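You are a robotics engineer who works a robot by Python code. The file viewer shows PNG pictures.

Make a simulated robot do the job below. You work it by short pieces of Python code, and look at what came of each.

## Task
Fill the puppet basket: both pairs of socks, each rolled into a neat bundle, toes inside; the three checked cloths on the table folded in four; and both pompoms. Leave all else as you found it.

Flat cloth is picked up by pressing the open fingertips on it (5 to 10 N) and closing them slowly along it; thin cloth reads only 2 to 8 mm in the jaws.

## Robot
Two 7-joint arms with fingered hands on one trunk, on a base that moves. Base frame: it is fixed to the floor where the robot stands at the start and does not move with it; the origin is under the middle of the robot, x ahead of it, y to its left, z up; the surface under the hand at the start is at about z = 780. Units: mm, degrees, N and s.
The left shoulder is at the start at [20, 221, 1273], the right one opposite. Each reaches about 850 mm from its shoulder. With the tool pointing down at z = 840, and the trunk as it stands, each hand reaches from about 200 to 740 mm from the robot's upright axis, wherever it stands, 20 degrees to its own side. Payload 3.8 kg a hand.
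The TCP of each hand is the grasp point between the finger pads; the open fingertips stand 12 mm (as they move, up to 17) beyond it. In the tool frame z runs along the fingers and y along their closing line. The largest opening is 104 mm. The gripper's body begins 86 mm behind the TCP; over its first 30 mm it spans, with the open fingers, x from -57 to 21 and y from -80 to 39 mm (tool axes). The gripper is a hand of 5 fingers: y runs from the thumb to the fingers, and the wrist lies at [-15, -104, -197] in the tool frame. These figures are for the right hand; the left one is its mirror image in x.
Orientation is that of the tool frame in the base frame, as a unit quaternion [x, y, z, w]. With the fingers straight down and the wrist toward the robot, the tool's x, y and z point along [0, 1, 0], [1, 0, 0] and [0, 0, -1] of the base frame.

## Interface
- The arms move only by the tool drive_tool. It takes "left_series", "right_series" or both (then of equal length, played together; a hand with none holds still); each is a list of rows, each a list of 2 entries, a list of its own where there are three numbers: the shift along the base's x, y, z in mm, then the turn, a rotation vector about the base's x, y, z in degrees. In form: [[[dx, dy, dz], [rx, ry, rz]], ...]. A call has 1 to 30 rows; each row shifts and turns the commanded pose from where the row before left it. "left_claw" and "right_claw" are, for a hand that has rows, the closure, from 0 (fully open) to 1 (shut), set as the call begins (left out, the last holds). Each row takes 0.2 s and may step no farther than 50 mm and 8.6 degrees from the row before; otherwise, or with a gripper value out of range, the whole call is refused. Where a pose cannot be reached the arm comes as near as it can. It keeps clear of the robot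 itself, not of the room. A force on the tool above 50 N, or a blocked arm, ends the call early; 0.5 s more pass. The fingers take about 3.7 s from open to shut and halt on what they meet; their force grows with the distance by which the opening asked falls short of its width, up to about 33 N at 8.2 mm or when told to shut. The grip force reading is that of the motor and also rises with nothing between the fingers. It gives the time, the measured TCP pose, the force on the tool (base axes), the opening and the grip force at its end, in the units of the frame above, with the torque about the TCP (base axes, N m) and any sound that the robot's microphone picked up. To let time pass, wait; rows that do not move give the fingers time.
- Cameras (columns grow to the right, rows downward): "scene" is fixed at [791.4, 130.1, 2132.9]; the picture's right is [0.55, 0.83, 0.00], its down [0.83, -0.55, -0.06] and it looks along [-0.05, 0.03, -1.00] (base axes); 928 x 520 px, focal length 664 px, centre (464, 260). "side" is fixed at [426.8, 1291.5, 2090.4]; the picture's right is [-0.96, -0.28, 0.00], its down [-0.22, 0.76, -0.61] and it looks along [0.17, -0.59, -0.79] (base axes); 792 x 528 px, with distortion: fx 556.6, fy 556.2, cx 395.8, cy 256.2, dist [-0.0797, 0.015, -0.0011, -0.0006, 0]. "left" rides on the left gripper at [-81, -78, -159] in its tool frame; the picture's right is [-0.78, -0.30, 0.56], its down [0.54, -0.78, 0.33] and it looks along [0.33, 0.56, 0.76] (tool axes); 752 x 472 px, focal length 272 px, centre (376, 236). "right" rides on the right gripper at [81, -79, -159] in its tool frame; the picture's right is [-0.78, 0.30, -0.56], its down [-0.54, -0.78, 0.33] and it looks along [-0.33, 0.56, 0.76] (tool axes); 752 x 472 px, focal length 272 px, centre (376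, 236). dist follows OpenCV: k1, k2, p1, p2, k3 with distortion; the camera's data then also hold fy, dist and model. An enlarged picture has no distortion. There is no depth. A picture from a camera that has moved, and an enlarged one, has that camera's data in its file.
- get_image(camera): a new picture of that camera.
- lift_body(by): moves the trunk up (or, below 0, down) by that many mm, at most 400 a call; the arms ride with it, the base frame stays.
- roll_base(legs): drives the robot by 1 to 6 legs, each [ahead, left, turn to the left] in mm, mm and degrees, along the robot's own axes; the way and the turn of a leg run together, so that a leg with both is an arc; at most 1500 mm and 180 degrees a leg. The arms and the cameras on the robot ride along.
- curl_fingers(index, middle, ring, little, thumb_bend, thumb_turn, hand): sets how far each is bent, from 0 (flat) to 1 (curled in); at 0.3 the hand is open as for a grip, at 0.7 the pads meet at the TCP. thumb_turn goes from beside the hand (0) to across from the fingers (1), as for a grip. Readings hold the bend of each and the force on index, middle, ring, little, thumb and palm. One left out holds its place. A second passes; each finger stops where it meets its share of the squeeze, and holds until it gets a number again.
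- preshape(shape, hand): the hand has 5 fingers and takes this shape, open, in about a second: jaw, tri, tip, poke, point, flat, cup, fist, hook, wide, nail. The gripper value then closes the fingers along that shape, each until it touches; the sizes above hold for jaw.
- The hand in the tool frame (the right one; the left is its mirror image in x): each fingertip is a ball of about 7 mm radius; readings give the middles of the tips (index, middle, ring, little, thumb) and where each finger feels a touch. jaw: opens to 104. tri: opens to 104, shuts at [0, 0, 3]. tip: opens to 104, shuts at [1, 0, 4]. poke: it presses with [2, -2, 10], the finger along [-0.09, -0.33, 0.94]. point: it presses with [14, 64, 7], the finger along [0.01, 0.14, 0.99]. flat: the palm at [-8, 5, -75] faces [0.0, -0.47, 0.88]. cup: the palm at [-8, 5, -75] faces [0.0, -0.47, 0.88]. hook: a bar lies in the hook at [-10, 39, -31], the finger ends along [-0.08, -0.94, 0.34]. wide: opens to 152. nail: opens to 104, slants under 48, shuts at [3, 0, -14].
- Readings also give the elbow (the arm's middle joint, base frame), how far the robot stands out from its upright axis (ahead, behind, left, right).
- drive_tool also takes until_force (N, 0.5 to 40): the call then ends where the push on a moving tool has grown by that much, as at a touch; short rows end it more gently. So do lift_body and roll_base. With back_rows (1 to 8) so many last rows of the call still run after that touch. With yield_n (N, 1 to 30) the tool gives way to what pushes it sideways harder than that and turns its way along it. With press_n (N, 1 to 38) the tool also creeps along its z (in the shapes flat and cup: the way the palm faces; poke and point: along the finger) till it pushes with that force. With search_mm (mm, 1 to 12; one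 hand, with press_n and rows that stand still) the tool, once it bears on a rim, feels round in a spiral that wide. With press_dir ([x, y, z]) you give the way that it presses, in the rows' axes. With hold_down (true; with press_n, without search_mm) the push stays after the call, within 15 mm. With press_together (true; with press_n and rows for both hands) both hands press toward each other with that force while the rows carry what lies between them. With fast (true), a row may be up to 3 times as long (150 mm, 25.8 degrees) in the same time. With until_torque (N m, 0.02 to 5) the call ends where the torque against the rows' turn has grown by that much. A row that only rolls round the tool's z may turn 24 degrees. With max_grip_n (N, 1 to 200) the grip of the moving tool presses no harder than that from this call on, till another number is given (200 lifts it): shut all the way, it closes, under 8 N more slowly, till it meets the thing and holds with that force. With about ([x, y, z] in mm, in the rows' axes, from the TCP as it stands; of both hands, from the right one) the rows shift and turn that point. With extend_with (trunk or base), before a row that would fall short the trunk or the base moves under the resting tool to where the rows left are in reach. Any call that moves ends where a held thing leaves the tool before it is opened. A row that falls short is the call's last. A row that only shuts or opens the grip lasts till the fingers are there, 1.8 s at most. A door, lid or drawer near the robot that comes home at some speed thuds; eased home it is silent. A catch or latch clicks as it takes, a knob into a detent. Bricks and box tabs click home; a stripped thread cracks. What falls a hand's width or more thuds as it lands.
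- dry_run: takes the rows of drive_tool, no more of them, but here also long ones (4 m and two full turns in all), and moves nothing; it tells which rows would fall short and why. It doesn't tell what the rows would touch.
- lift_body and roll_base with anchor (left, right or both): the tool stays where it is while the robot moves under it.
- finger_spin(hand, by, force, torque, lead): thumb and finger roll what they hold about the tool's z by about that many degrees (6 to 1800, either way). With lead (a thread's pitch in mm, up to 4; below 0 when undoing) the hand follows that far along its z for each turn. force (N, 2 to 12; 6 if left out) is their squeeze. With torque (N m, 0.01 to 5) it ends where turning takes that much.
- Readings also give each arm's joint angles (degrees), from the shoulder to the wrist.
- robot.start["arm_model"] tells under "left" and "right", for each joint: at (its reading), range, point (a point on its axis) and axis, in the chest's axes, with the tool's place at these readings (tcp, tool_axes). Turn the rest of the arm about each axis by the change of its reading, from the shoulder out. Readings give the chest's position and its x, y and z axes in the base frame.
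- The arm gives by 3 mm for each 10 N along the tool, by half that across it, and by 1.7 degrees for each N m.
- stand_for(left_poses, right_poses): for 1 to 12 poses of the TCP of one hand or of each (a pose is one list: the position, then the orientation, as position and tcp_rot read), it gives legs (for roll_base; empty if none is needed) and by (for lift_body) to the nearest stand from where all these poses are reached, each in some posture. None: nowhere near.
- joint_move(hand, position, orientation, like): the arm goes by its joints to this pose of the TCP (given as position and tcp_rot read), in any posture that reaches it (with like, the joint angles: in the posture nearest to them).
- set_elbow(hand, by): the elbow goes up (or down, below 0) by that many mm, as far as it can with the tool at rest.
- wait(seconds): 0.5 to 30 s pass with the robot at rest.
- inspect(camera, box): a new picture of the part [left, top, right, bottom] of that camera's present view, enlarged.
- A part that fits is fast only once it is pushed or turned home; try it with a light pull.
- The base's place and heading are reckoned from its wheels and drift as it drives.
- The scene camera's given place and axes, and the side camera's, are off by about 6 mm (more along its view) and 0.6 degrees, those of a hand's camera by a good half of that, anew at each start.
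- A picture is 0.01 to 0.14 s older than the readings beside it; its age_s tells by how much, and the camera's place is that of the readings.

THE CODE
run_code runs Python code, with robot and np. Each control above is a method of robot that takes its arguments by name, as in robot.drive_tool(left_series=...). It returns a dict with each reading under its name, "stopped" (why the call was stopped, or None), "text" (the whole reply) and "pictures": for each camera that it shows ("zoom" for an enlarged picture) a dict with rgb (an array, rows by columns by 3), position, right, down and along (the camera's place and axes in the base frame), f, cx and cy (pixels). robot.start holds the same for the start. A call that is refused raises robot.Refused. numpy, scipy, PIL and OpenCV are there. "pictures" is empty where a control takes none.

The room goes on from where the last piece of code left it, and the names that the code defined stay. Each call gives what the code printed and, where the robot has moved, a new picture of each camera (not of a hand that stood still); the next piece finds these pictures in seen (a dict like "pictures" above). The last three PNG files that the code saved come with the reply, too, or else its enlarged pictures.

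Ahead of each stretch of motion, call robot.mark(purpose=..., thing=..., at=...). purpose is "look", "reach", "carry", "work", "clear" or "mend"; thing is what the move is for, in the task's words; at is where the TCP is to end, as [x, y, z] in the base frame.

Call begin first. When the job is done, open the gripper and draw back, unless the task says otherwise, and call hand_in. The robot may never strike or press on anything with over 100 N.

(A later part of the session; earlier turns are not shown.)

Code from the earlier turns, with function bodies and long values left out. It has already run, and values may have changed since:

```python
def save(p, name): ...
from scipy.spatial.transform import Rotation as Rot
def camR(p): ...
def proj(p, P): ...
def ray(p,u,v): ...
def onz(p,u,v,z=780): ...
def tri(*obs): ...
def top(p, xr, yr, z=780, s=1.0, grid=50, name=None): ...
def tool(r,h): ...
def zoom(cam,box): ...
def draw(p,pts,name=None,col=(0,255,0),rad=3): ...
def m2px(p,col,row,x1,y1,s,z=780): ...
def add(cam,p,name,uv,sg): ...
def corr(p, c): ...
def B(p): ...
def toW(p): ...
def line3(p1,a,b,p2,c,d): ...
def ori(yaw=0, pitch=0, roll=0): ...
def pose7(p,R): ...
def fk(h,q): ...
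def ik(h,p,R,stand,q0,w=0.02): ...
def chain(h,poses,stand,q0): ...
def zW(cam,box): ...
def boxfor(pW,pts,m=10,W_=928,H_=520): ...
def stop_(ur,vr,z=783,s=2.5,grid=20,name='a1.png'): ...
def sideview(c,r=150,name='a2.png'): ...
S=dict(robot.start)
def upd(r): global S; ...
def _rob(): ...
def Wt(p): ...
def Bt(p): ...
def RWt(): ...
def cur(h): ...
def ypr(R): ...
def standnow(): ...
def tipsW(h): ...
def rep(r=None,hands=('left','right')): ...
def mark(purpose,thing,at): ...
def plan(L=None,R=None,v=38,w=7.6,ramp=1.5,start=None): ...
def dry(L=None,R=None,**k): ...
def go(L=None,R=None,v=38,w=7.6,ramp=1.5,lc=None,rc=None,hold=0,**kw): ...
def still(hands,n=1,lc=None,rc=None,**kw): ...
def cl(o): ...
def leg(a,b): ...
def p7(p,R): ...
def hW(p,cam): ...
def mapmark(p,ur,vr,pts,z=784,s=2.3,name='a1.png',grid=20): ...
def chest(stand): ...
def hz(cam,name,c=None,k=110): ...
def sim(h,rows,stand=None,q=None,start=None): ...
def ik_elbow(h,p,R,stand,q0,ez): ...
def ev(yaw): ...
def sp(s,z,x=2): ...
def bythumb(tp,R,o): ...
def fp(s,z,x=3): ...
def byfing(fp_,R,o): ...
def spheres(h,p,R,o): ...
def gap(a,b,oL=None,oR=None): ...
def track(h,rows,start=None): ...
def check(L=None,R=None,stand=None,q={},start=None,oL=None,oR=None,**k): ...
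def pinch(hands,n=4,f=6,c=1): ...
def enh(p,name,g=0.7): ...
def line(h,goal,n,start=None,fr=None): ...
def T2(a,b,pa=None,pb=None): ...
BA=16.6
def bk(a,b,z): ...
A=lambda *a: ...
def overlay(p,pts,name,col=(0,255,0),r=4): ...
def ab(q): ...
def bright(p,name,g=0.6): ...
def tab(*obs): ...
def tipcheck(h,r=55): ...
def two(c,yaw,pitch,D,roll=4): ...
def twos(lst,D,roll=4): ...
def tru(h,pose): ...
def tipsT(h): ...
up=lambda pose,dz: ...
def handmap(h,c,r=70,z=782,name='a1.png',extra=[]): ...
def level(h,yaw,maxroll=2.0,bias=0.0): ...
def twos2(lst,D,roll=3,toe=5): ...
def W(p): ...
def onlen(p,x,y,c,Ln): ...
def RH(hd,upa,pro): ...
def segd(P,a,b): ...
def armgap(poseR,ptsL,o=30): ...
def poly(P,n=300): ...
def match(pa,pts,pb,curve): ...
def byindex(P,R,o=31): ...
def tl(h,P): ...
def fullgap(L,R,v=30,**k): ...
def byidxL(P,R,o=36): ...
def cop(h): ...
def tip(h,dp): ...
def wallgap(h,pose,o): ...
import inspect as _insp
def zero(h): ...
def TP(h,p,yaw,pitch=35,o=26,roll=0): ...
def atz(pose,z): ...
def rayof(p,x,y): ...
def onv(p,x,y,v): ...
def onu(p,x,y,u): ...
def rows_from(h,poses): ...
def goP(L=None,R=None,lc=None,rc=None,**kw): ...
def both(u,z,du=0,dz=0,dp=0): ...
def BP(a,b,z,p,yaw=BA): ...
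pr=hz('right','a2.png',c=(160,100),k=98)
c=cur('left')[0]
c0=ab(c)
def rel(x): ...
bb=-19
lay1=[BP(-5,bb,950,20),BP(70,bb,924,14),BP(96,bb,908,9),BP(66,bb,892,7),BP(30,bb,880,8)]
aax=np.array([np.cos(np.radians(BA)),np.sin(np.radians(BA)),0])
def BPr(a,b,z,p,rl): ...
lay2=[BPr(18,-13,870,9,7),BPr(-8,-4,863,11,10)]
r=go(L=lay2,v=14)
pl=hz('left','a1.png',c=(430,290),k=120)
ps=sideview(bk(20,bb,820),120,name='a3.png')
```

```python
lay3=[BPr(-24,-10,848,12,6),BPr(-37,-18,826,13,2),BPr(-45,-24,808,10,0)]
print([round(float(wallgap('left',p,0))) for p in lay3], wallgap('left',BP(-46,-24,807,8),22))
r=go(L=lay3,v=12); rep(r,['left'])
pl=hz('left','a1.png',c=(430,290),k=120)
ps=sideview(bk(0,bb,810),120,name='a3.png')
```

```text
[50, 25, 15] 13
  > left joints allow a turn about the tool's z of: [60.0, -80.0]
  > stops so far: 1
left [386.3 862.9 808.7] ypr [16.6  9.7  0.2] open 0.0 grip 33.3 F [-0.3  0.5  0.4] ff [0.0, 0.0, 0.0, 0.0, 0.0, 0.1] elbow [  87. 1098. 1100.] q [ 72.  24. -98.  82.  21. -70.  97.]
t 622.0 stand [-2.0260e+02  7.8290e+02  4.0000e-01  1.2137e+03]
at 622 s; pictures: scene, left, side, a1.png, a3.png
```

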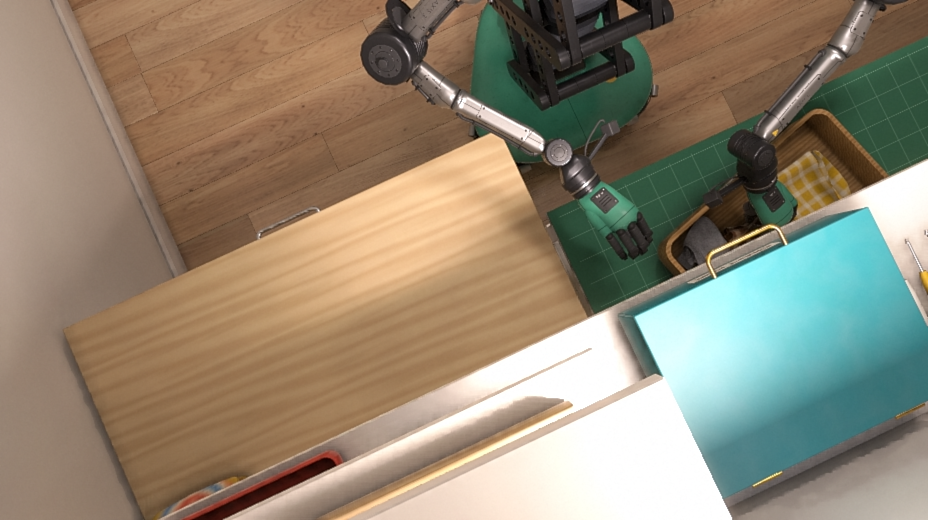

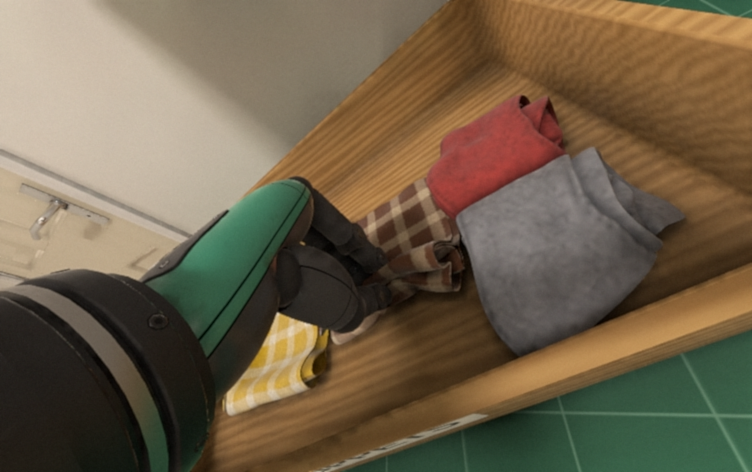

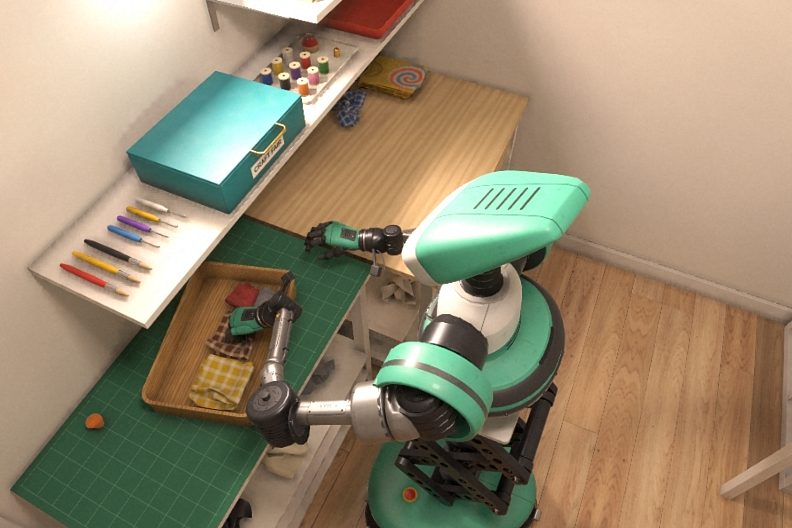

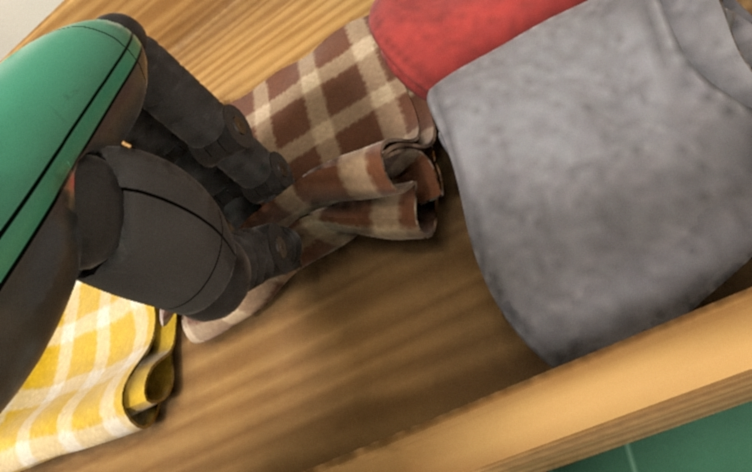

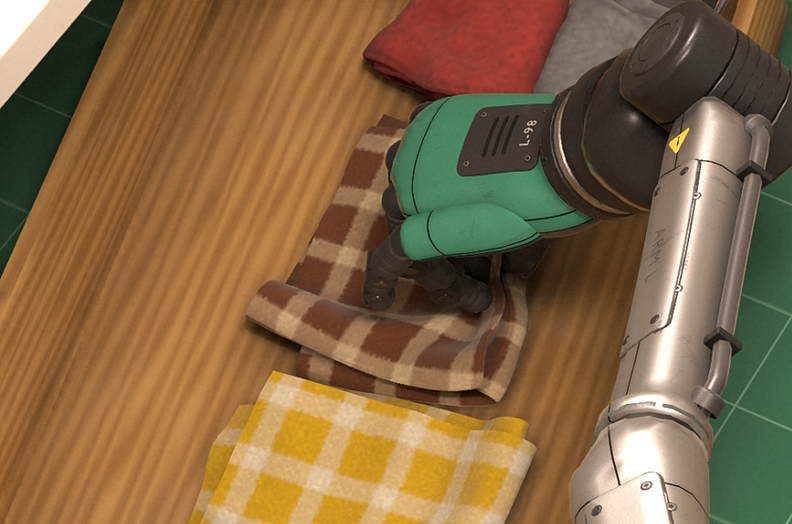

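```python
b0=-24
rel_=[BP(-62,b0-2,816,-6),BP(-80,b0-6,822,-16),BP(-82,b0-12,870,-14),BP(-90,b0-18,915,-2)]
print([round(float(wallgap('left',p,22))) for p in rel_])
mark('clear','brown checked cloth',rel_[-1][0])
r=go(L=[BP(-46,b0,808,8)],lc=cl(22),hold=3)
r=go(L=rel_,v=16,w=6); rep(r,['left'])
pl=hz('left','a1.png',c=(450,290),k=130)
ps=sideview(bk(0,bb,810),120,name='a3.png')
```

```text
[21, 15, 27, 56]
  > left joints allow a turn about the tool's z of: [150.0, -90.0]
  > stops so far: 1
left [348.2 831.5 915.3] ypr [16.7 -2.  -0. ] open 22.0 grip 0.0 F [ 0.2  0.6 -0.2] ff [0.0, 0.0, 0.0, 0.0, 0.0, 0.1] elbow [  98. 1108. 1149.] q [ 82.  26. -90.  93.  43. -83.  88.]
t 625.8 stand [-2.0260e+02  7.8290e+02  4.0000e-01  1.2139e+03]
at 626 s; pictures: scene, left, side, a1.png, a3.png
```

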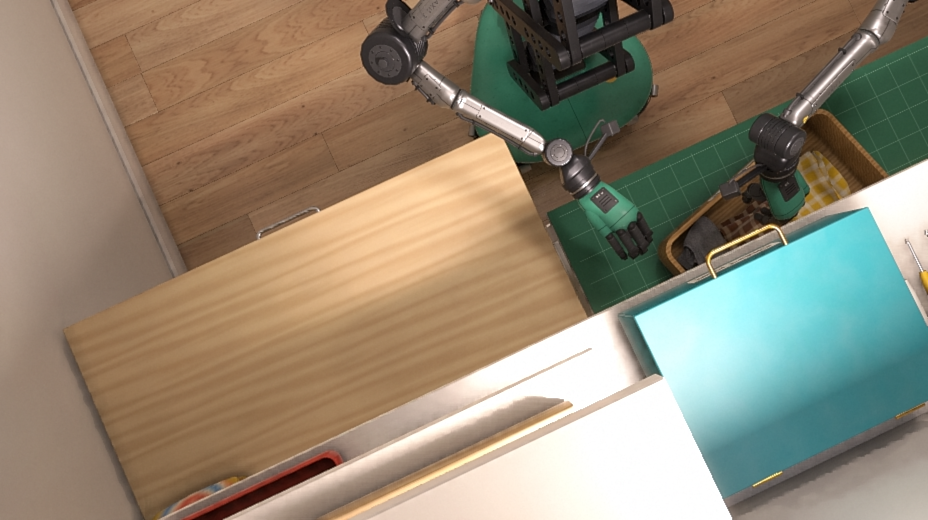

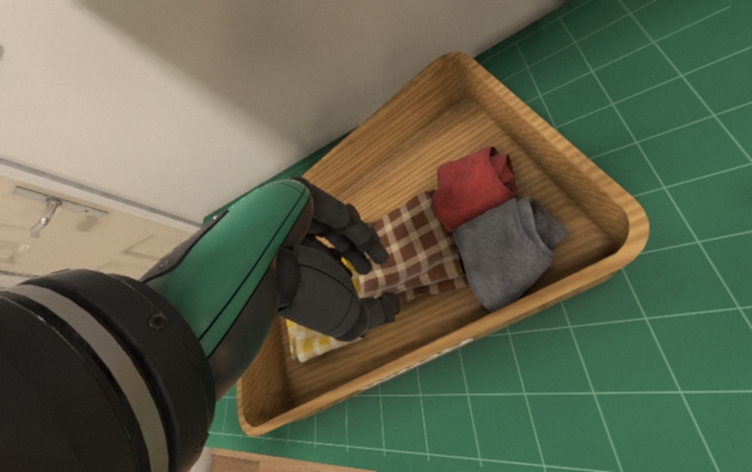

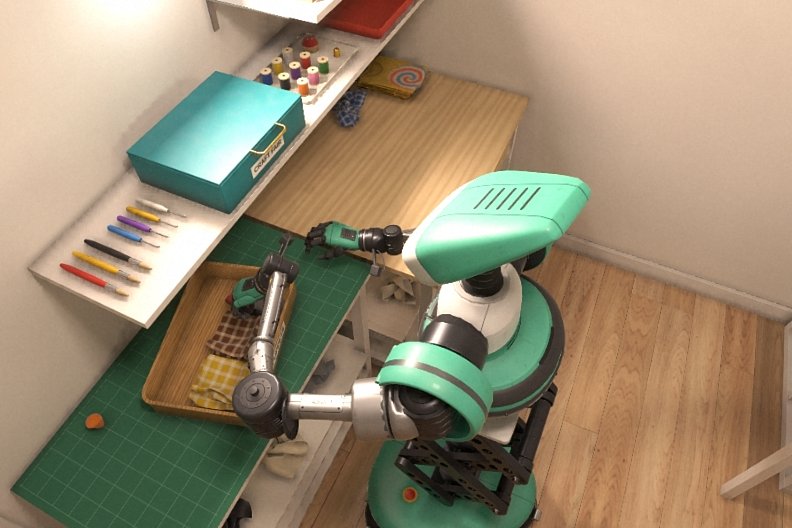

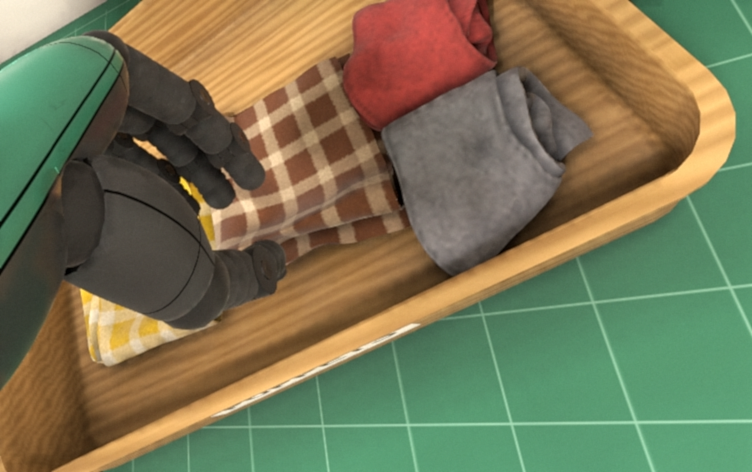

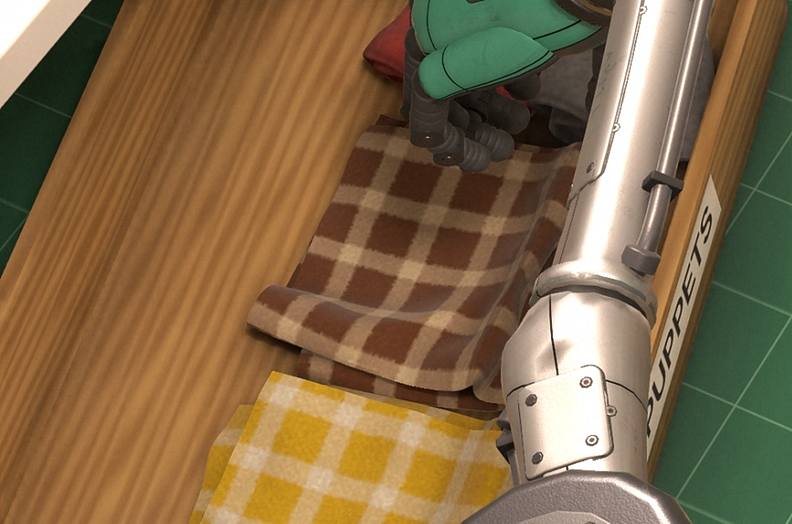

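```python
ps=sideview((595,-135,790),130,name='a1.png')
ps2=sideview((590,-200,790),70,name='a2.png')
ps3=sideview((590,-70,790),70,name='a3.png')
```

```text
at 626 s; pictures: a1.png, a2.png, a3.png
```

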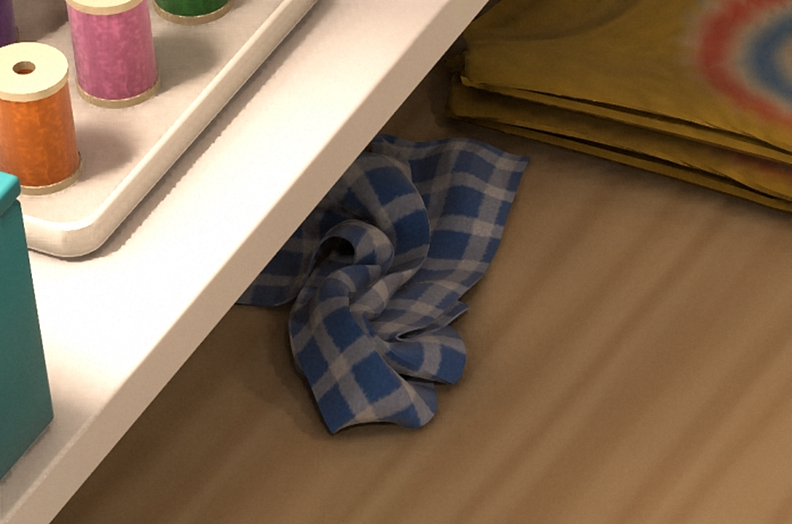

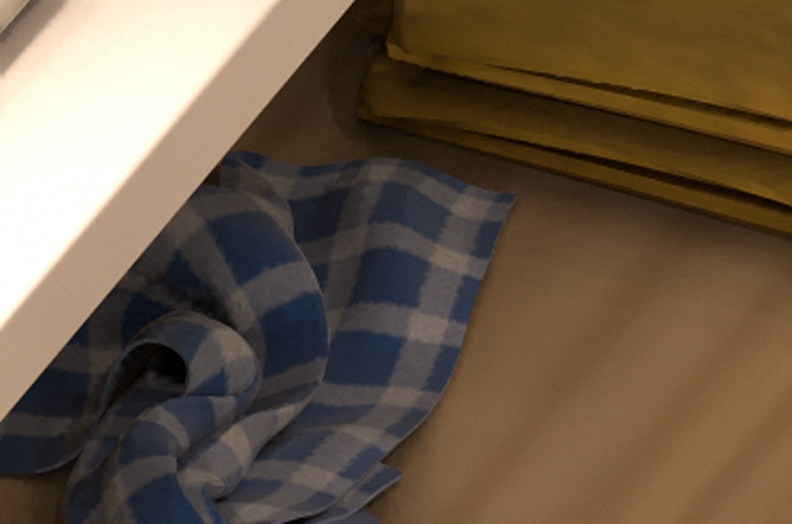

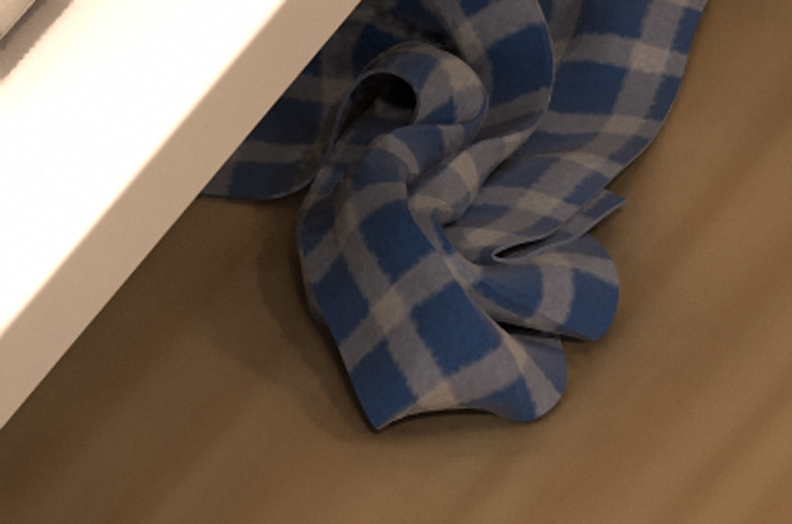

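```python
print(onz(ps2,515,193,782),onz(ps3,377,430,782),'stack',onz(ps2,360,118,780),onz(ps2,790,240,780),onz(ps,452,118,780))
pL=TP('left',(562,-36,788),-22); pR=TP('right',(598,-230,788),0,40)
print(pL[0],pR[0])
for sv in (148,100,60):
  for cz in (1060,1030,1000):
    s_=(-302,sv,0,cz)
    print('---',s_)
    sL=(np.array([400,80,880.]),ori(-15,35,0)); sR=(np.array([410,-150,880.]),ori(0,38,0))
    try: check(L=[pL],R=[pR],stand=s_,start={'left':sL,'right':sR},oL=26,oR=26,q={'left':[40,10,-30,66,-24,-13,48],'right':[40,10,-30,66,-24,-13,48]})
    except Exception as e: print(e)
```

```text
[ 583.32323553 -251.5541853   782.        ] [573.3098152  -19.08575632 782.        ] stack [ 637.7383859 -266.6012549  780.       ] [ 508.47689987 -266.17692004  780.        ] [ 634.84982813 -266.5580945   780.        ]
[575.97441084 -41.64602847 802.21577308] [ 615.60577047 -228.          806.68921738]
--- (-302, 148, 0, 1060)
left 8 rows err 90.9 5.5 elbow v min 239.0 z min 855.0 wrist v min 91.0 z min 906.0 cam z min 887.0  LOW! 
   q min [ 55. -21. -69.  11. -20. -52.  32.] max [ 87.  -2. -36.  82.   5.  -9.  82.] end [ 84. -21. -69.  11. -20.  -9.  82.]
right 8 rows err 49.1 4.9 elbow v min -271.0 z min 887.0 wrist v min -222.0 z min 896.0 cam z min 878.0   
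   q min [ 45.  15. -46.  11.  17. -39. -82.] max [ 82.  45. -19.  96. 102.  -7.  36.] end [ 81.  15. -19.  11. 102.  -7. -82.]
hand gap 55
--- (-302, 148, 0, 1030)
left 8 rows err 77.4 5.8 elbow v min 237.0 z min 830.0 wrist v min 85.0 z min 898.0 cam z min 887.0  LOW! 
   q min [ 58. -21. -87.  11.  -7. -57.  30.] max [ 91.  -3. -36.  85.  17. -10.  82.] end [ 90. -21. -87.  11.   1. -10.  82.]
right 8 rows err 35.4 4.2 elbow v min -273.0 z min 860.0 wrist v min -227.0 z min 891.0 cam z min 878.0   
   q min [ 47.  16. -37.  11.  20. -44. -68.] max [ 86.  45. -22.  99.  91.  -9.  33.] end [ 85.  16. -22.  11.  91.  -9. -68.]
hand gap 55
--- (-302, 148, 0, 1000)
left 8 rows err 65.2 6.0 elbow v min 237.0 z min 807.0 wrist v min 82.0 z min 893.0 cam z min 887.0  LOW! 
   q min [ 61. -21. -89.  12.  -5. -61.  28.] max [ 96.  -4. -34.  88.  27. -11.  72.] end [ 94. -21. -89.  12.  14. -11.  72.]
right 8 rows err 23.5 3.3 elbow v min -273.0 z min 833.0 wrist v min -229.0 z min 888.0 cam z min 878.0  LOW! 
   q min [ 50.  17. -34.  11.  23. -48. -57.] max [ 90.  45. -20. 101.  85. -11.  30.] end [ 89.  17. -27.  11.  85. -11. -57.]
hand gap 55
--- (-302, 100, 0, 1060)
left 8 rows err 71.2 4.7 elbow v min 205.0 z min 850.0 wrist v min 75.0 z min 904.0 cam z min 887.0  LOW! 
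   q min [ 54. -19. -43.  11. -21. -52.  29.] max [ 84.   6. -37.  88.   1.  -7.  55.] end [ 82. -19. -41.  11. -21.  -7.  55.]
right 8 rows err 40.8 3.6 elbow v min -287.0 z min 864.0 wrist v min -227.0 z min 895.0 cam z min 878.0   
   q min [ 45.  12. -36.  11.  10. -45. -74.] max [ 82.  37. -21.  98.  96.  -5.  36.] end [ 81.  12. -21.  11.  96.  -5. -74.]
hand gap 55
--- (-302, 100, 0, 1030)
left 8 rows err 57.6 4.8 elbow v min 203.0 z min 825.0 wrist v min 71.0 z min 898.0 cam z min 887.0  LOW! 
   q min [ 57. -20. -46.  11.  -7. -57.  27.] max [ 88.   5. -36.  91.   8.  -8.  44.] end [ 86. -20. -43.  11.  -7.  -8.  44.]
right 8 rows err 26.9 2.8 elbow v min -289.0 z min 839.0 wrist v min -230.0 z min 891.0 cam z min 878.0  LOW! 
   q min [ 47.  13. -39.  11.  13. -49. -56.] max [ 86.  37. -23. 101.  84.  -6.  33.] end [ 86.  13. -28.  11.  84.  -6. -56.]
hand gap 55
--- (-302, 100, 0, 1000)
left 8 rows err 45.5 4.6 elbow v min 201.0 z min 802.0 wrist v min 67.0 z min 894.0 cam z min 887.0  LOW! 
   q min [ 60. -20. -40.  11.   1. -61.  24.] max [ 92.   4. -35.  93.  11. -10.  33.] end [ 90. -20. -40.  11.   2. -10.  33.]
right 8 rows err 14.8 1.9 elbow v min -289.0 z min 813.0 wrist v min -236.0 z min 889.0 cam z min 878.0  LOW! 
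   q min [ 51.  13. -32.  11.  16. -54. -46.] max [ 90.  37. -20. 104.  68. -10.  31.] end [ 90.  13. -21.  11.  68. -10. -46.]
hand gap 55
--- (-302, 60, 0, 1060)
left 8 rows err 56.6 4.2 elbow v min 179.0 z min 850.0 wrist v min 64.0 z min 903.0 cam z min 887.0  LOW! 
   q min [ 53. -16. -48.  11.  -3. -51.  24.] max [ 84.  12. -36.  92.  18.  -6.  40.] end [ 83. -16. -44.  11.  -3.  -6.  40.]
right 8 rows err 35.9 2.7 elbow v min -297.0 z min 850.0 wrist v min -231.0 z min 894.0 cam z min 878.0  LOW! 
   q min [ 45.  11. -62.  11.   4. -48.  13.] max [ 85.  30. -25.  98.  42.   0.  35.] end [ 84.  11. -54.  11.  41.   0.  13.]
hand gap 55
--- (-302, 60, 0, 1030)
left 8 rows err 43.1 4.0 elbow v min 177.0 z min 825.0 wrist v min 60.0 z min 899.0 cam z min 887.0  LOW! 
   q min [ 56. -17. -39.  11.   6. -56.  12.] max [ 88.  12. -35.  95.  20.  -8.  28.] end [ 86. -17. -38.  11.   9.  -8.  23.]
right 8 rows err 21.8 2.0 elbow v min -299.0 z min 825.0 wrist v min -235.0 z min 890.0 cam z min 878.0  LOW! 
   q min [ 48.  10. -35.  11.   7. -53. -33.] max [ 86.  30. -23. 102.  68.  -4.  33.] end [ 86.  10. -35.  11.  68.  -4. -33.]
hand gap 55
--- (-302, 60, 0, 1000)
left 8 rows err 31.1 3.6 elbow v min 176.0 z min 801.0 wrist v min 57.0 z min 896.0 cam z min 887.0  LOW! 
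   q min [ 59. -17. -45.  11.   7. -61.  17.] max [ 91.  11. -34.  97.  24. -10.  26.] end [ 91. -17. -45.  11.  20. -10.  20.]
right 8 rows err 9.5 1.1 elbow v min -299.0 z min 800.0 wrist v min -239.0 z min 889.0 cam z min 878.0  LOW! 
   q min [ 51.  10. -29.  11.   9. -58. -29.] max [ 90.  30. -22. 104.  57.  -8.  31.] end [ 90.  10. -28.  11.  57.  -8. -29.]
hand gap 55
at 626 s; pictures: none, as the robot has not moved
```

```python
qN=[40,10,-30,66,-24,-13,48]
for cz,pt in ((1080,44),(1060,44),(1040,42)):
    s_=(-302,148,0,cz); print('---',s_,pt)
    pR=TP('right',(562,-34,788),4,pt)
    sR=(np.array([430,-40,880.]),ori(4,pt,0))
    way=[pR,TP('right',(535,40,788),10,pt),TP('right',(440,130,788),16,40)]
    check(R=way,stand=s_,start={'right':sR},oR=26,q={'right':qN})
s_=(-302,148,0,1214)
check(R=[TP('right',(330,215,788),20,36),TP('right',(220,295,788),22,35)],stand=s_,start={'right':TP('right',(440,130,788),16,40)},oR=26,q={'right':qN})
check(R=[TP('right',(330,215,788),20,36),TP('right',(220,295,788),22,35)],stand=(-302,148,0,1140),start={'right':TP('right',(440,130,788),16,40)},oR=26,q={'right':qN})
```

```text
--- (-302, 148, 0, 1080) 44
right 14 rows err 7.3 0.3 elbow v min -195.0 z min 859.0 wrist v min -70.0 z min 877.0 cam z min 867.0   
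   q min [ 46.  -0. -33.  11. -14. -34.  21.] max [77. 28. -9. 89. -3.  5. 41.] end [ 49.   5. -33.  69.  -5. -26.  29.]
hand gap 550
--- (-302, 148, 0, 1060) 44
right 14 rows err 0.0 0.0 elbow v min -199.0 z min 847.0 wrist v min -70.0 z min 877.0 cam z min 867.0  LOW! 
   q min [ 47.   4. -38.  23. -11. -37.  35.] max [ 74.  28. -25.  91.  -0.  -3.  39.] end [ 53.   9. -38.  73.  -4. -30.  35.]
hand gap 550
--- (-302, 148, 0, 1040) 42
right 15 rows err 0.0 0.0 elbow v min -203.0 z min 827.0 wrist v min -70.0 z min 884.0 cam z min 873.0  LOW! 
   q min [ 50.   8. -37.  34.  -2. -42.  30.] max [ 74.  29. -28.  94.   5. -12.  35.] end [ 54.  10. -37.  77.  -2. -34.  33.]
hand gap 550
right 9 rows err 4.0 0.3 elbow v min -90.0 z min 1018.0 wrist v min 72.0 z min 895.0 cam z min 879.0   
   q min [ 54.  -7. -93.  12. -86. -50.  97.] max [ 63.   9. -85.  74. -28. -16. 162.] end [ 54.   6. -93.  74. -28. -50.  97.]
hand gap 438
right 9 rows err 0.0 0.0 elbow v min -75.0 z min 861.0 wrist v min 72.0 z min 892.0 cam z min 879.0   
   q min [ 24.  -3. -50.  56. -33. -43.  43.] max [ 48.   4. -37.  91. -18. -17.  45.] end [ 24.  -3. -50.  91. -33. -43.  45.]
hand gap 438
at 626 s; pictures: none, as the robot has not moved
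```

```python
st=standnow(); p1=(-297,640,0); p2=(-304,150,0)
mark('reach','blue checked cloth',[575,-33,806])
r=robot.roll_base(legs=[leg(st[:3],p1),leg(p1,p2)]); upd(r); rep(r)
ps=sideview(bk(0,0,810),230,name='a3.png')
tipcheck('right')
```

```text
> stops so far: 1
left [243.1 190.8 915.4] ypr [16.5 -1.6 -0.2] open 22.0 grip 0.0 F [-0.2  1.   0.2] ff [0.0, 0.0, 0.0, 0.0, 0.0, 0.0] elbow [  -5.  468. 1149.] q [ 81.  26. -90.  93.  42. -83.  88.]
right [211.1 -26.8 904.1] ypr [17.7 44.8 -0. ] open 24.7 grip 0.2 F [-0.4  0.2 -0.7] ff [0.0, 0.0, 0.0, 0.0, 0.0, 0.0] elbow [-255. -294. 1016.] q [   3.   51.  -29.  117.  144.   21. -100.]
t 630.7 stand [-3.0740e+02  1.4340e+02 -1.0000e-01  1.2139e+03]
at 631 s; pictures: scene, right, left, side, a3.png, a1.png, a2.png
```

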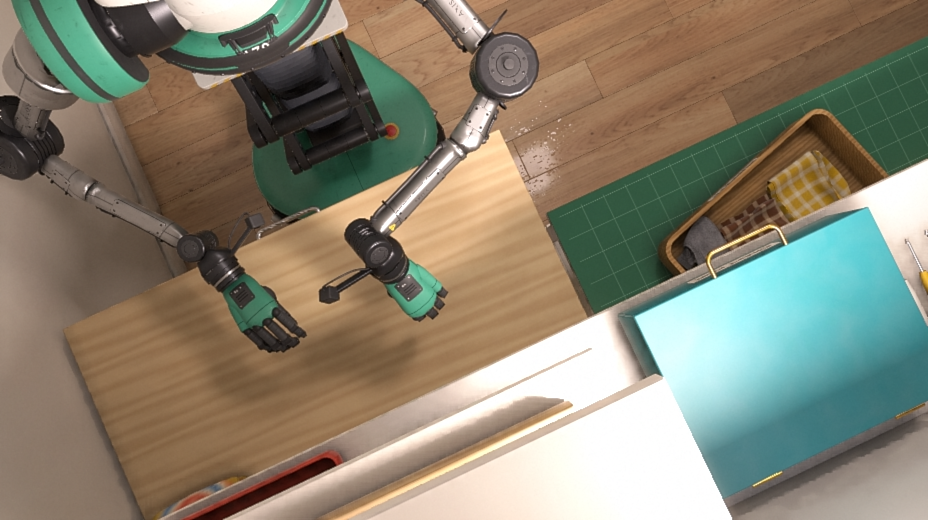

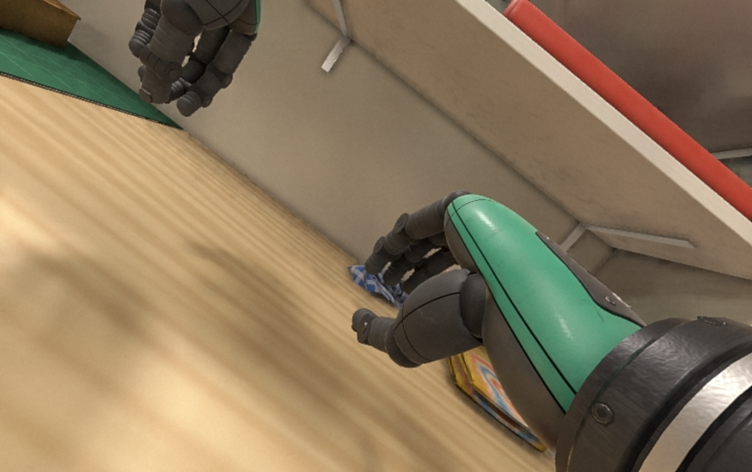

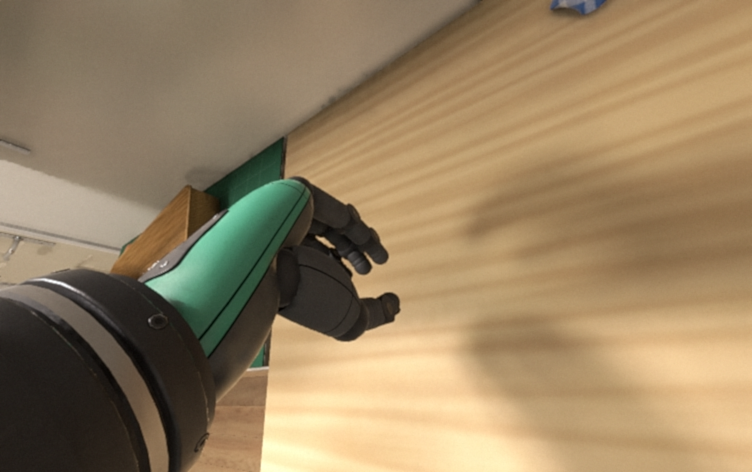

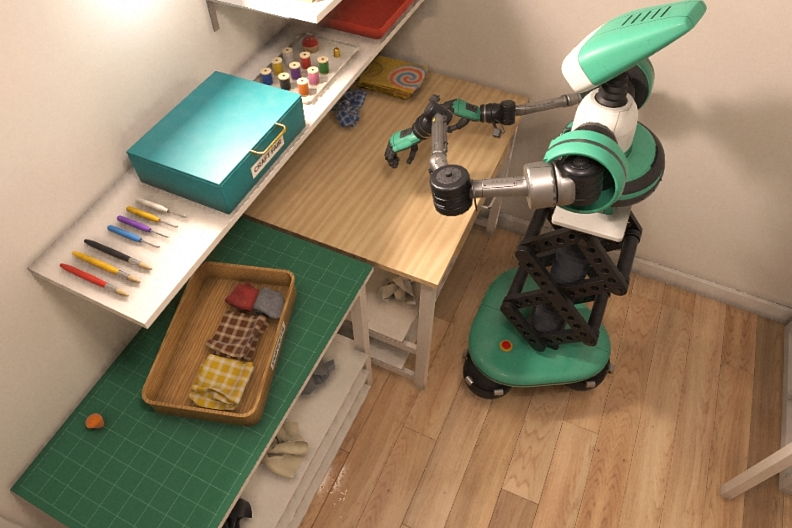

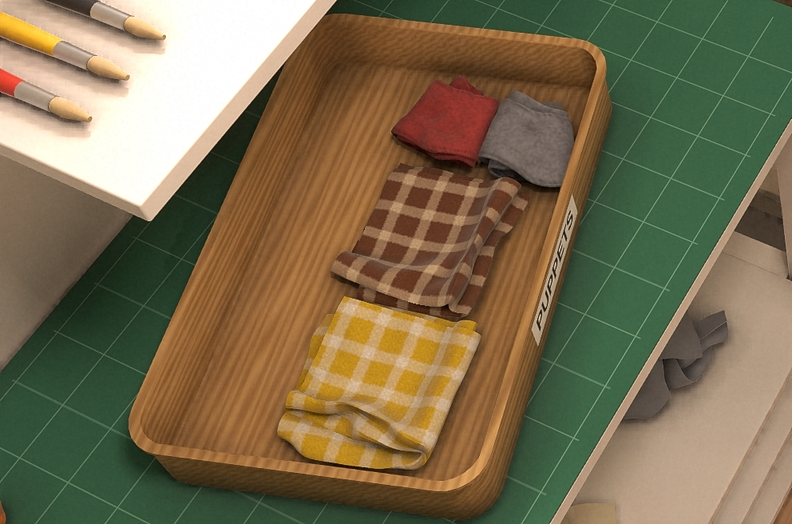

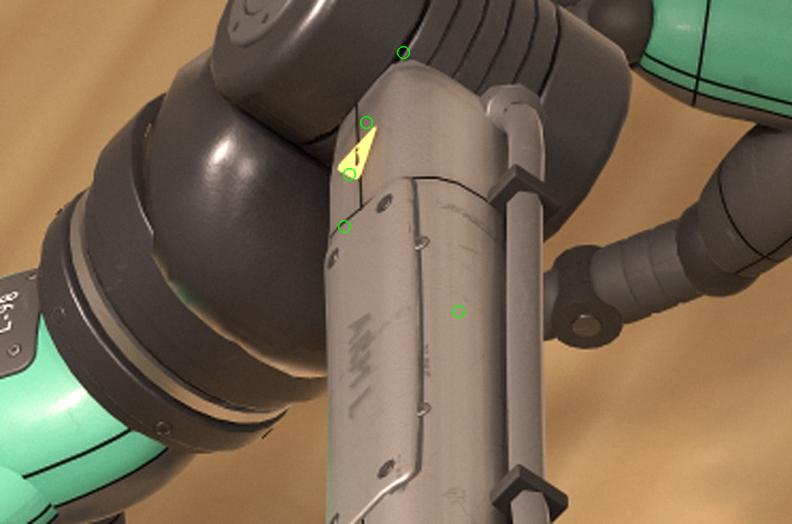

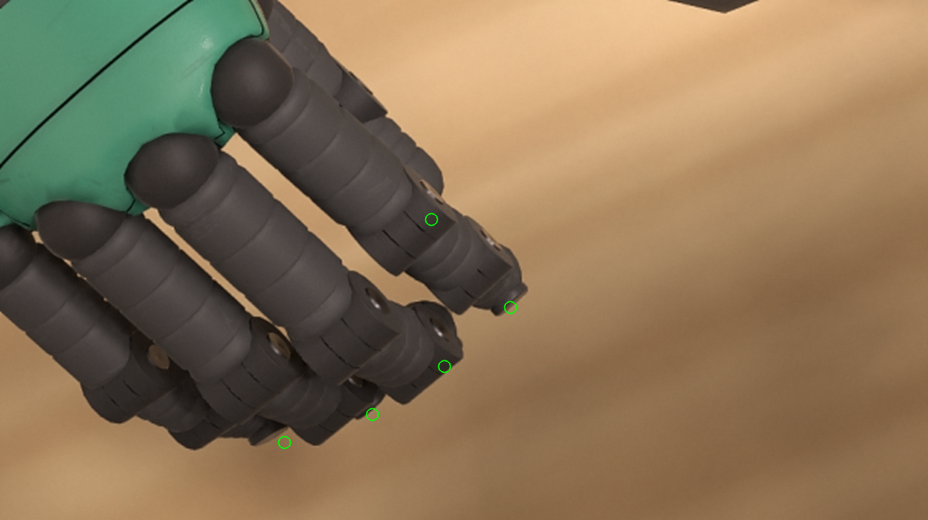

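```python
Lpark=(np.array([240,440,1005.]),ori(-12,35,0))
Rmid=(np.array([400,-40,890.]),ori(4,44,0))
print(check(L=[Lpark],R=[Rmid],oL=22,oR=26)); r=dry(L=[Lpark],R=[Rmid])
if 'every row' in r['text'][:30]:
    r=go(L=[Lpark],R=[Rmid],rc=cl(26)); rep(r)
    pr=hz('right','a1.png',c=(345,285),k=70)
```

```text
left 9 rows err 0.0 0.0 elbow v min 483.0 z min 1150.0 wrist v min 191.0 z min 1107.0 cam z min 1079.0   
   q min [ 78.  30. -92.  97.   1. -82.  80.] max [ 82.  86. -90. 123.  41. -22.  88.] end [ 78.  86. -92. 120.   1. -22.  86.]
right 9 rows err 0.0 0.0 elbow v min -293.0 z min 991.0 wrist v min -104.0 z min 959.0 cam z min 949.0   
   q min [   5.   27.  -39.   76.  145.   22. -108.] max [  36.   50.  -30.  116.  151.   24. -101.] end [  36.   27.  -39.   76.  148.   23. -107.]
hand gap 127
True
dry 9 rows: every row is in reach
left fingertips at the last pose, as now bent (base frame): [[809.0, 292.0, 1013.0], [815.0, 308.0, 1013.0], [820.0, 324.0, 1016.0], [820.0, 339.0, 1027.0], [782.0, 308.0, 992.0]]
right fingertips at the last pose, as now bent (base frame): [[899.0, -190.0, 901.0], [898.0, -207.0, 901.0], [894.0, -224.0, 904.0], [886.0, -238.0, 914.0], [870.0, -194.0, 874.0]]
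  > left joints allow a turn about the tool's z of: [10.0, -140.0]
  > right joints allow a turn about the tool's z of: [290.0, -180.0]
  > stops so far: 1
left [ 240.4  438.8 1005.8] ypr [-12.1  35.   -0. ] open 22.0 grip 0.2 F [-0.9 -1.  -1.5] ff [0.1, 0.0, 0.0, 0.1, 0.0, 0.0] elbow [-224.  655. 1196.] q [ 78.  86. -91. 120.   1. -23.  86.]
right [400.  -40.8 890.2] ypr [ 3.9 44.3  0.4] open 26.2 grip 0.1 F [-0.4  0.4 -0.3] ff [0.1, 0.0, 0.0, 0.0, 0.0, 0.0] elbow [-115. -192.  995.] q [  36.   27.  -39.   75.  147.   21. -106.]
t 633.2 stand [-3.0750e+02  1.4310e+02 -1.0000e-01  1.2144e+03]
at 633 s; pictures: scene, right, left, side, a1.png
```

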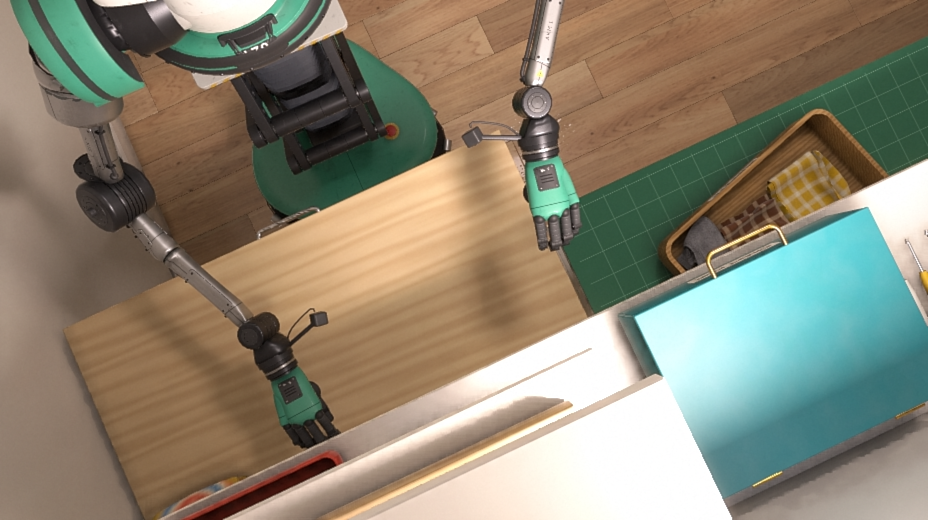

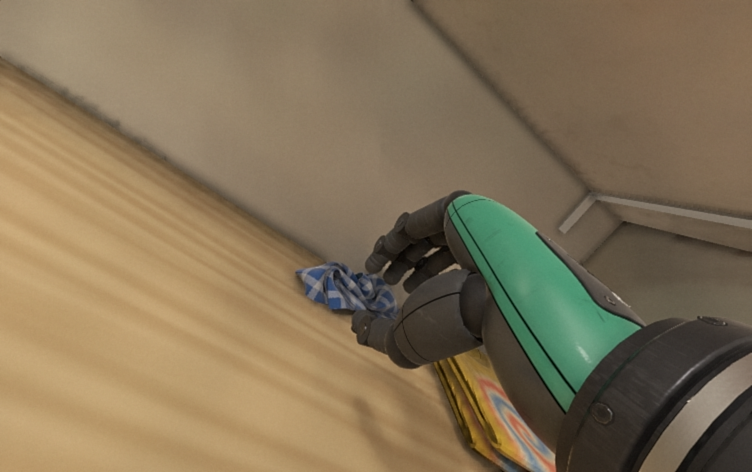

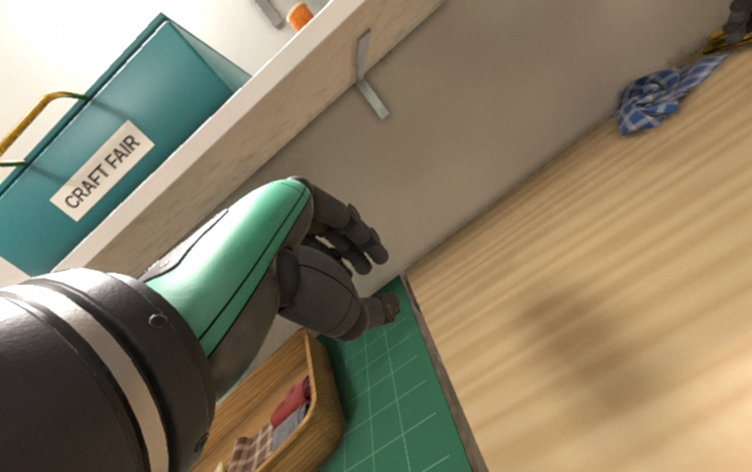

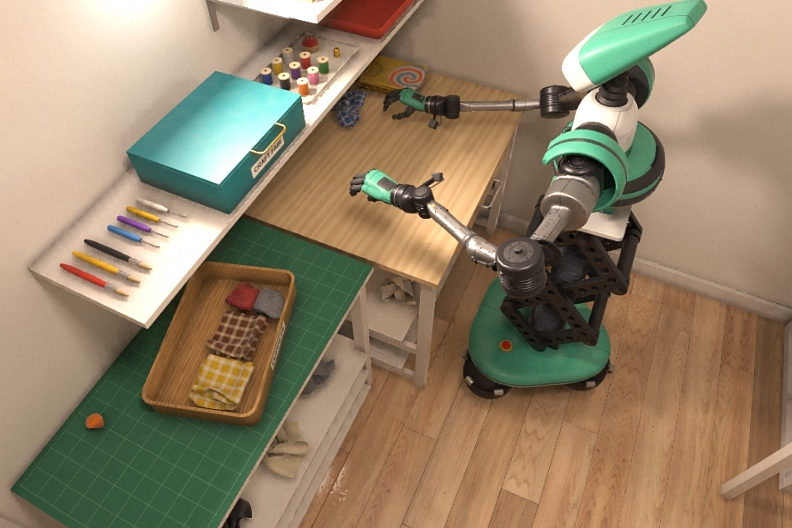

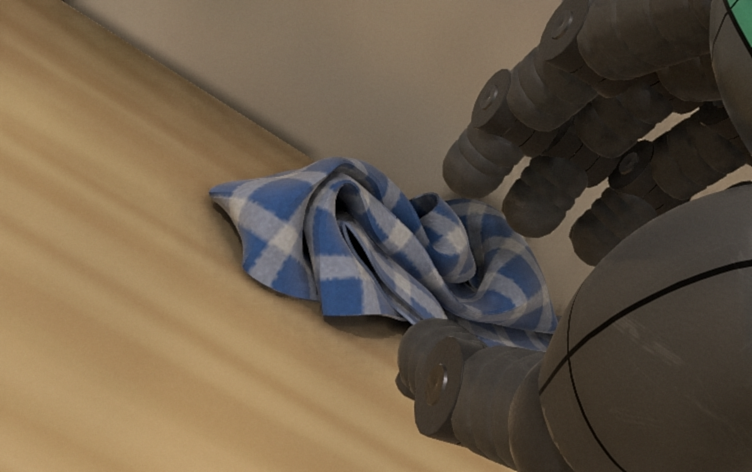

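```python
pl=hz('left','a2.png',c=(668,92),k=50)
ps3=sideview((590,-70,790),70,name='a3.png')
print('C2',tri((pr,208,194),(ps3,377,430)))
print('edge',tri((pr,243,270),(ps3,500,416)),tri((pr,325,319),(ps3,600,340)))
print('cross1',tri((pr,280,238),(ps3,455,390)),tri((pr,236,205),(ps3,395,410)))
```

```text
C2 (array([568.9, -11.8, 788. ]), [0.7, 0.7])
edge (array([546.6, -37.1, 780.5]), [1.4, 1.4]) (array([533.8, -70.2, 786.4]), [0.7, 0.7])
cross1 (array([561.7, -41.5, 787.4]), [3.8, 3.8]) (array([569.3, -22.4, 788.6]), [0.9, 0.9])
at 633 s; pictures: a2.png, a3.png
```

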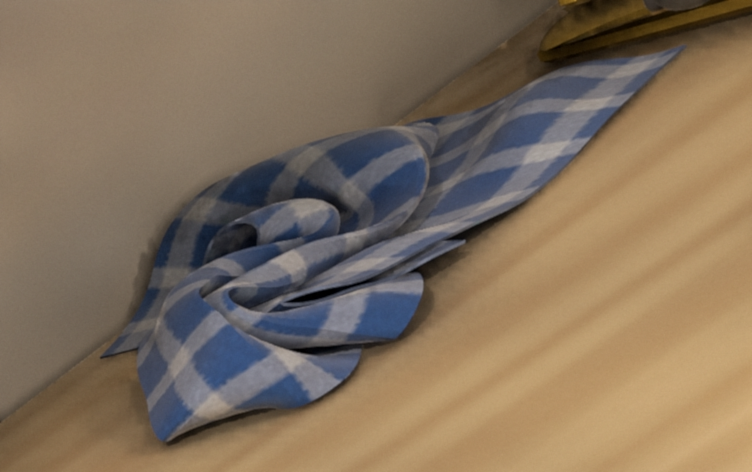

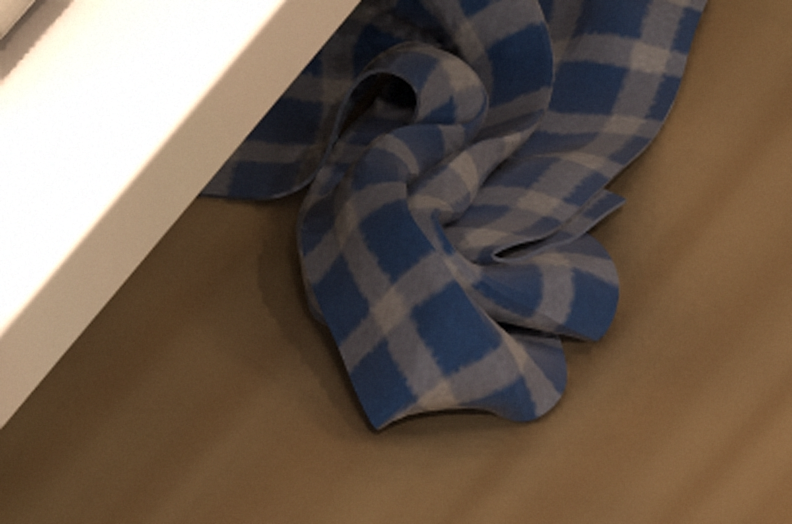

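```python
r=robot.lift_body(by=-160,anchor='right'); upd(r); rep(r)
pR=TP('right',(567,-31,794),7,44)
Rw=[TP('right',(540,-22,840),7,44),TP('right',(566,-29,815),7,44),pR]
r=dry(R=Rw)
print(check(R=Rw,oR=26))
```

```text
> right hand out of reach, approached as far as the arm can: row 1
  > stops so far: 1
left [240.3 439.  933.7] ypr [-12.  35.  -0.] open 22.0 grip 0.0 F [-0.9 -0.9 -1.6] ff [0.0, 0.0, 0.1, 0.0, 0.0, 0.0] elbow [-223.  659. 1124.] q [ 81.  90. -90. 125.   1. -24.  86.]
right [400.  -41.  891.7] ypr [ 4.  44.3  0.2] open 26.2 grip 0.1 F [-0.5  0.4 -0.4] ff [0.0, 0.1, 0.1, 0.0, 0.0, 0.1] elbow [ -89. -248.  961.] q [  48.   40.  -49.   92.  164.   34. -108.]
t 635.0 stand [-3.0750e+02  1.4310e+02 -1.0000e-01  1.1395e+03]
dry 8 rows: right hand would fall short: row 6, 7, 8 (row 6: the arm is stretched; short by 28.0 mm and 0.0 degrees; the last pose is in reach with the trunk moved by -150.0 mm; with extend_with the robot looks for a place from which the rows are in reach)
right fingertips at the last pose, as now bent (base frame): [[1083.0, -202.0, 824.0], [1082.0, -219.0, 824.0], [1079.0, -236.0, 827.0], [1072.0, -251.0, 837.0], [1052.0, -208.0, 796.0]]
right 8 rows err 51.2 2.6 elbow v min -253.0 z min 987.0 wrist v min -68.0 z min 906.0 cam z min 873.0   
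   q min [  56.   -4.  -63.   11.  124.   -8. -147.] max [ 73.  42.  20.  88. 162.  35. -96.] end [  71.   -4.   20.   11.  125.   -8. -147.]
hand gap 356
True
at 635 s; pictures: scene, left, side
```

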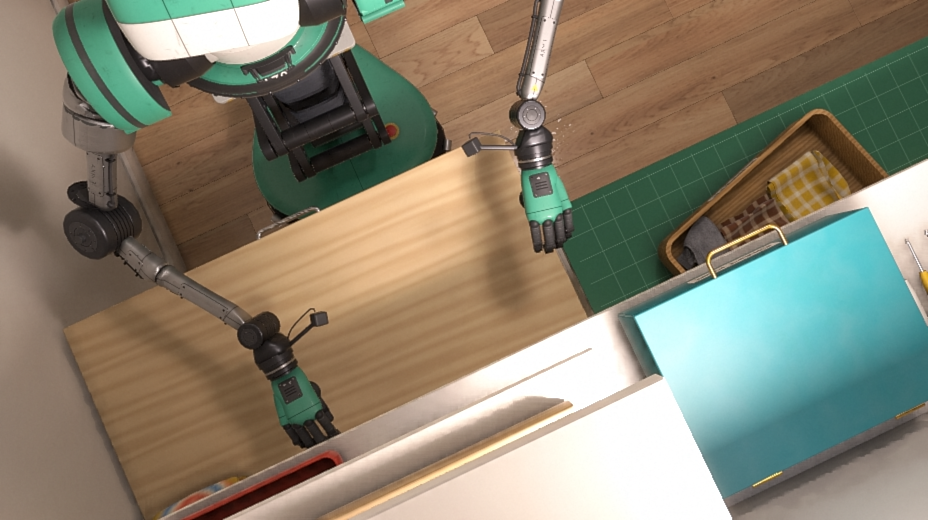

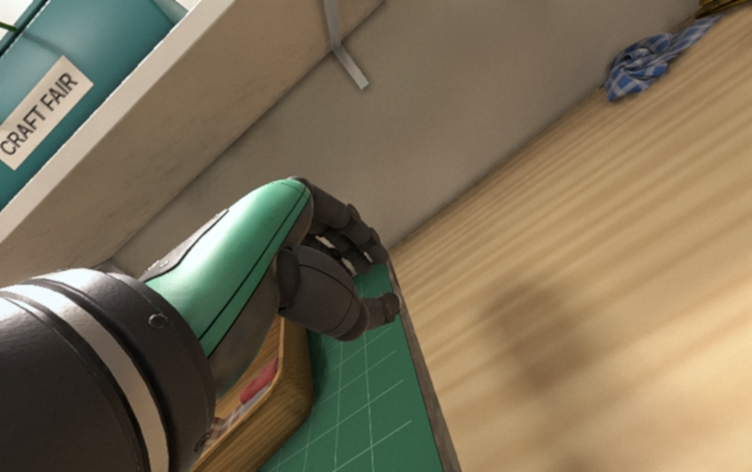

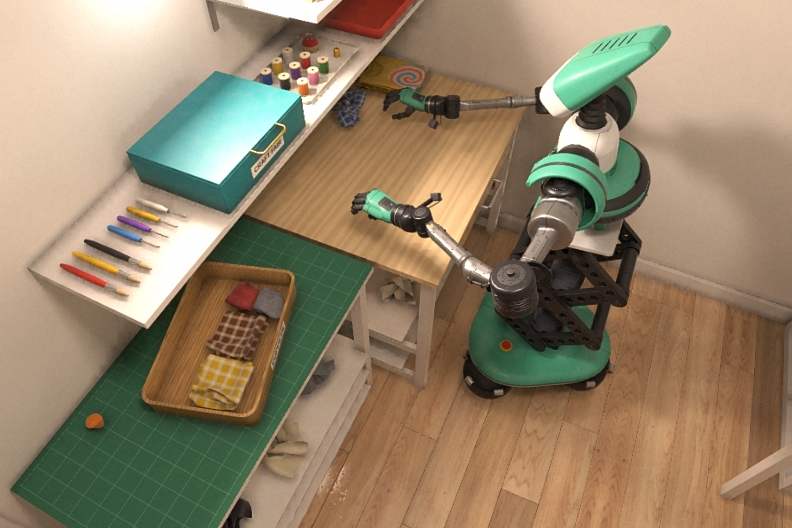

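```python
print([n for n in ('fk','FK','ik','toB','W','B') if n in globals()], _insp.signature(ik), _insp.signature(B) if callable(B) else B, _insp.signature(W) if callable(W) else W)
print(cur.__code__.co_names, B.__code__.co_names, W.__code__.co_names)
P=(np.array([495,-28,880.]),ori(6,44,0))
print(W(np.array(S['right_position'])), cur('right')[0], B(cur('right')[0]), S['right_position'])
print((RWt().inv()*cur('right')[1]).as_quat(), S['right_tcp_rot'])
```

```text
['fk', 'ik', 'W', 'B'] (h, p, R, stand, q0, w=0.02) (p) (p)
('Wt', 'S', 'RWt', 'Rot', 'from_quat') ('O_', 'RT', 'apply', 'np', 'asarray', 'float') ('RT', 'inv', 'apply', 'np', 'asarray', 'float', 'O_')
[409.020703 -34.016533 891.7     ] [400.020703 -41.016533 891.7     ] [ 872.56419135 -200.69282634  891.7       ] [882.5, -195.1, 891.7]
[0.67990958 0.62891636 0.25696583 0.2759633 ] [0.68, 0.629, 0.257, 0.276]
at 635 s; pictures: none, as the robot has not moved
```

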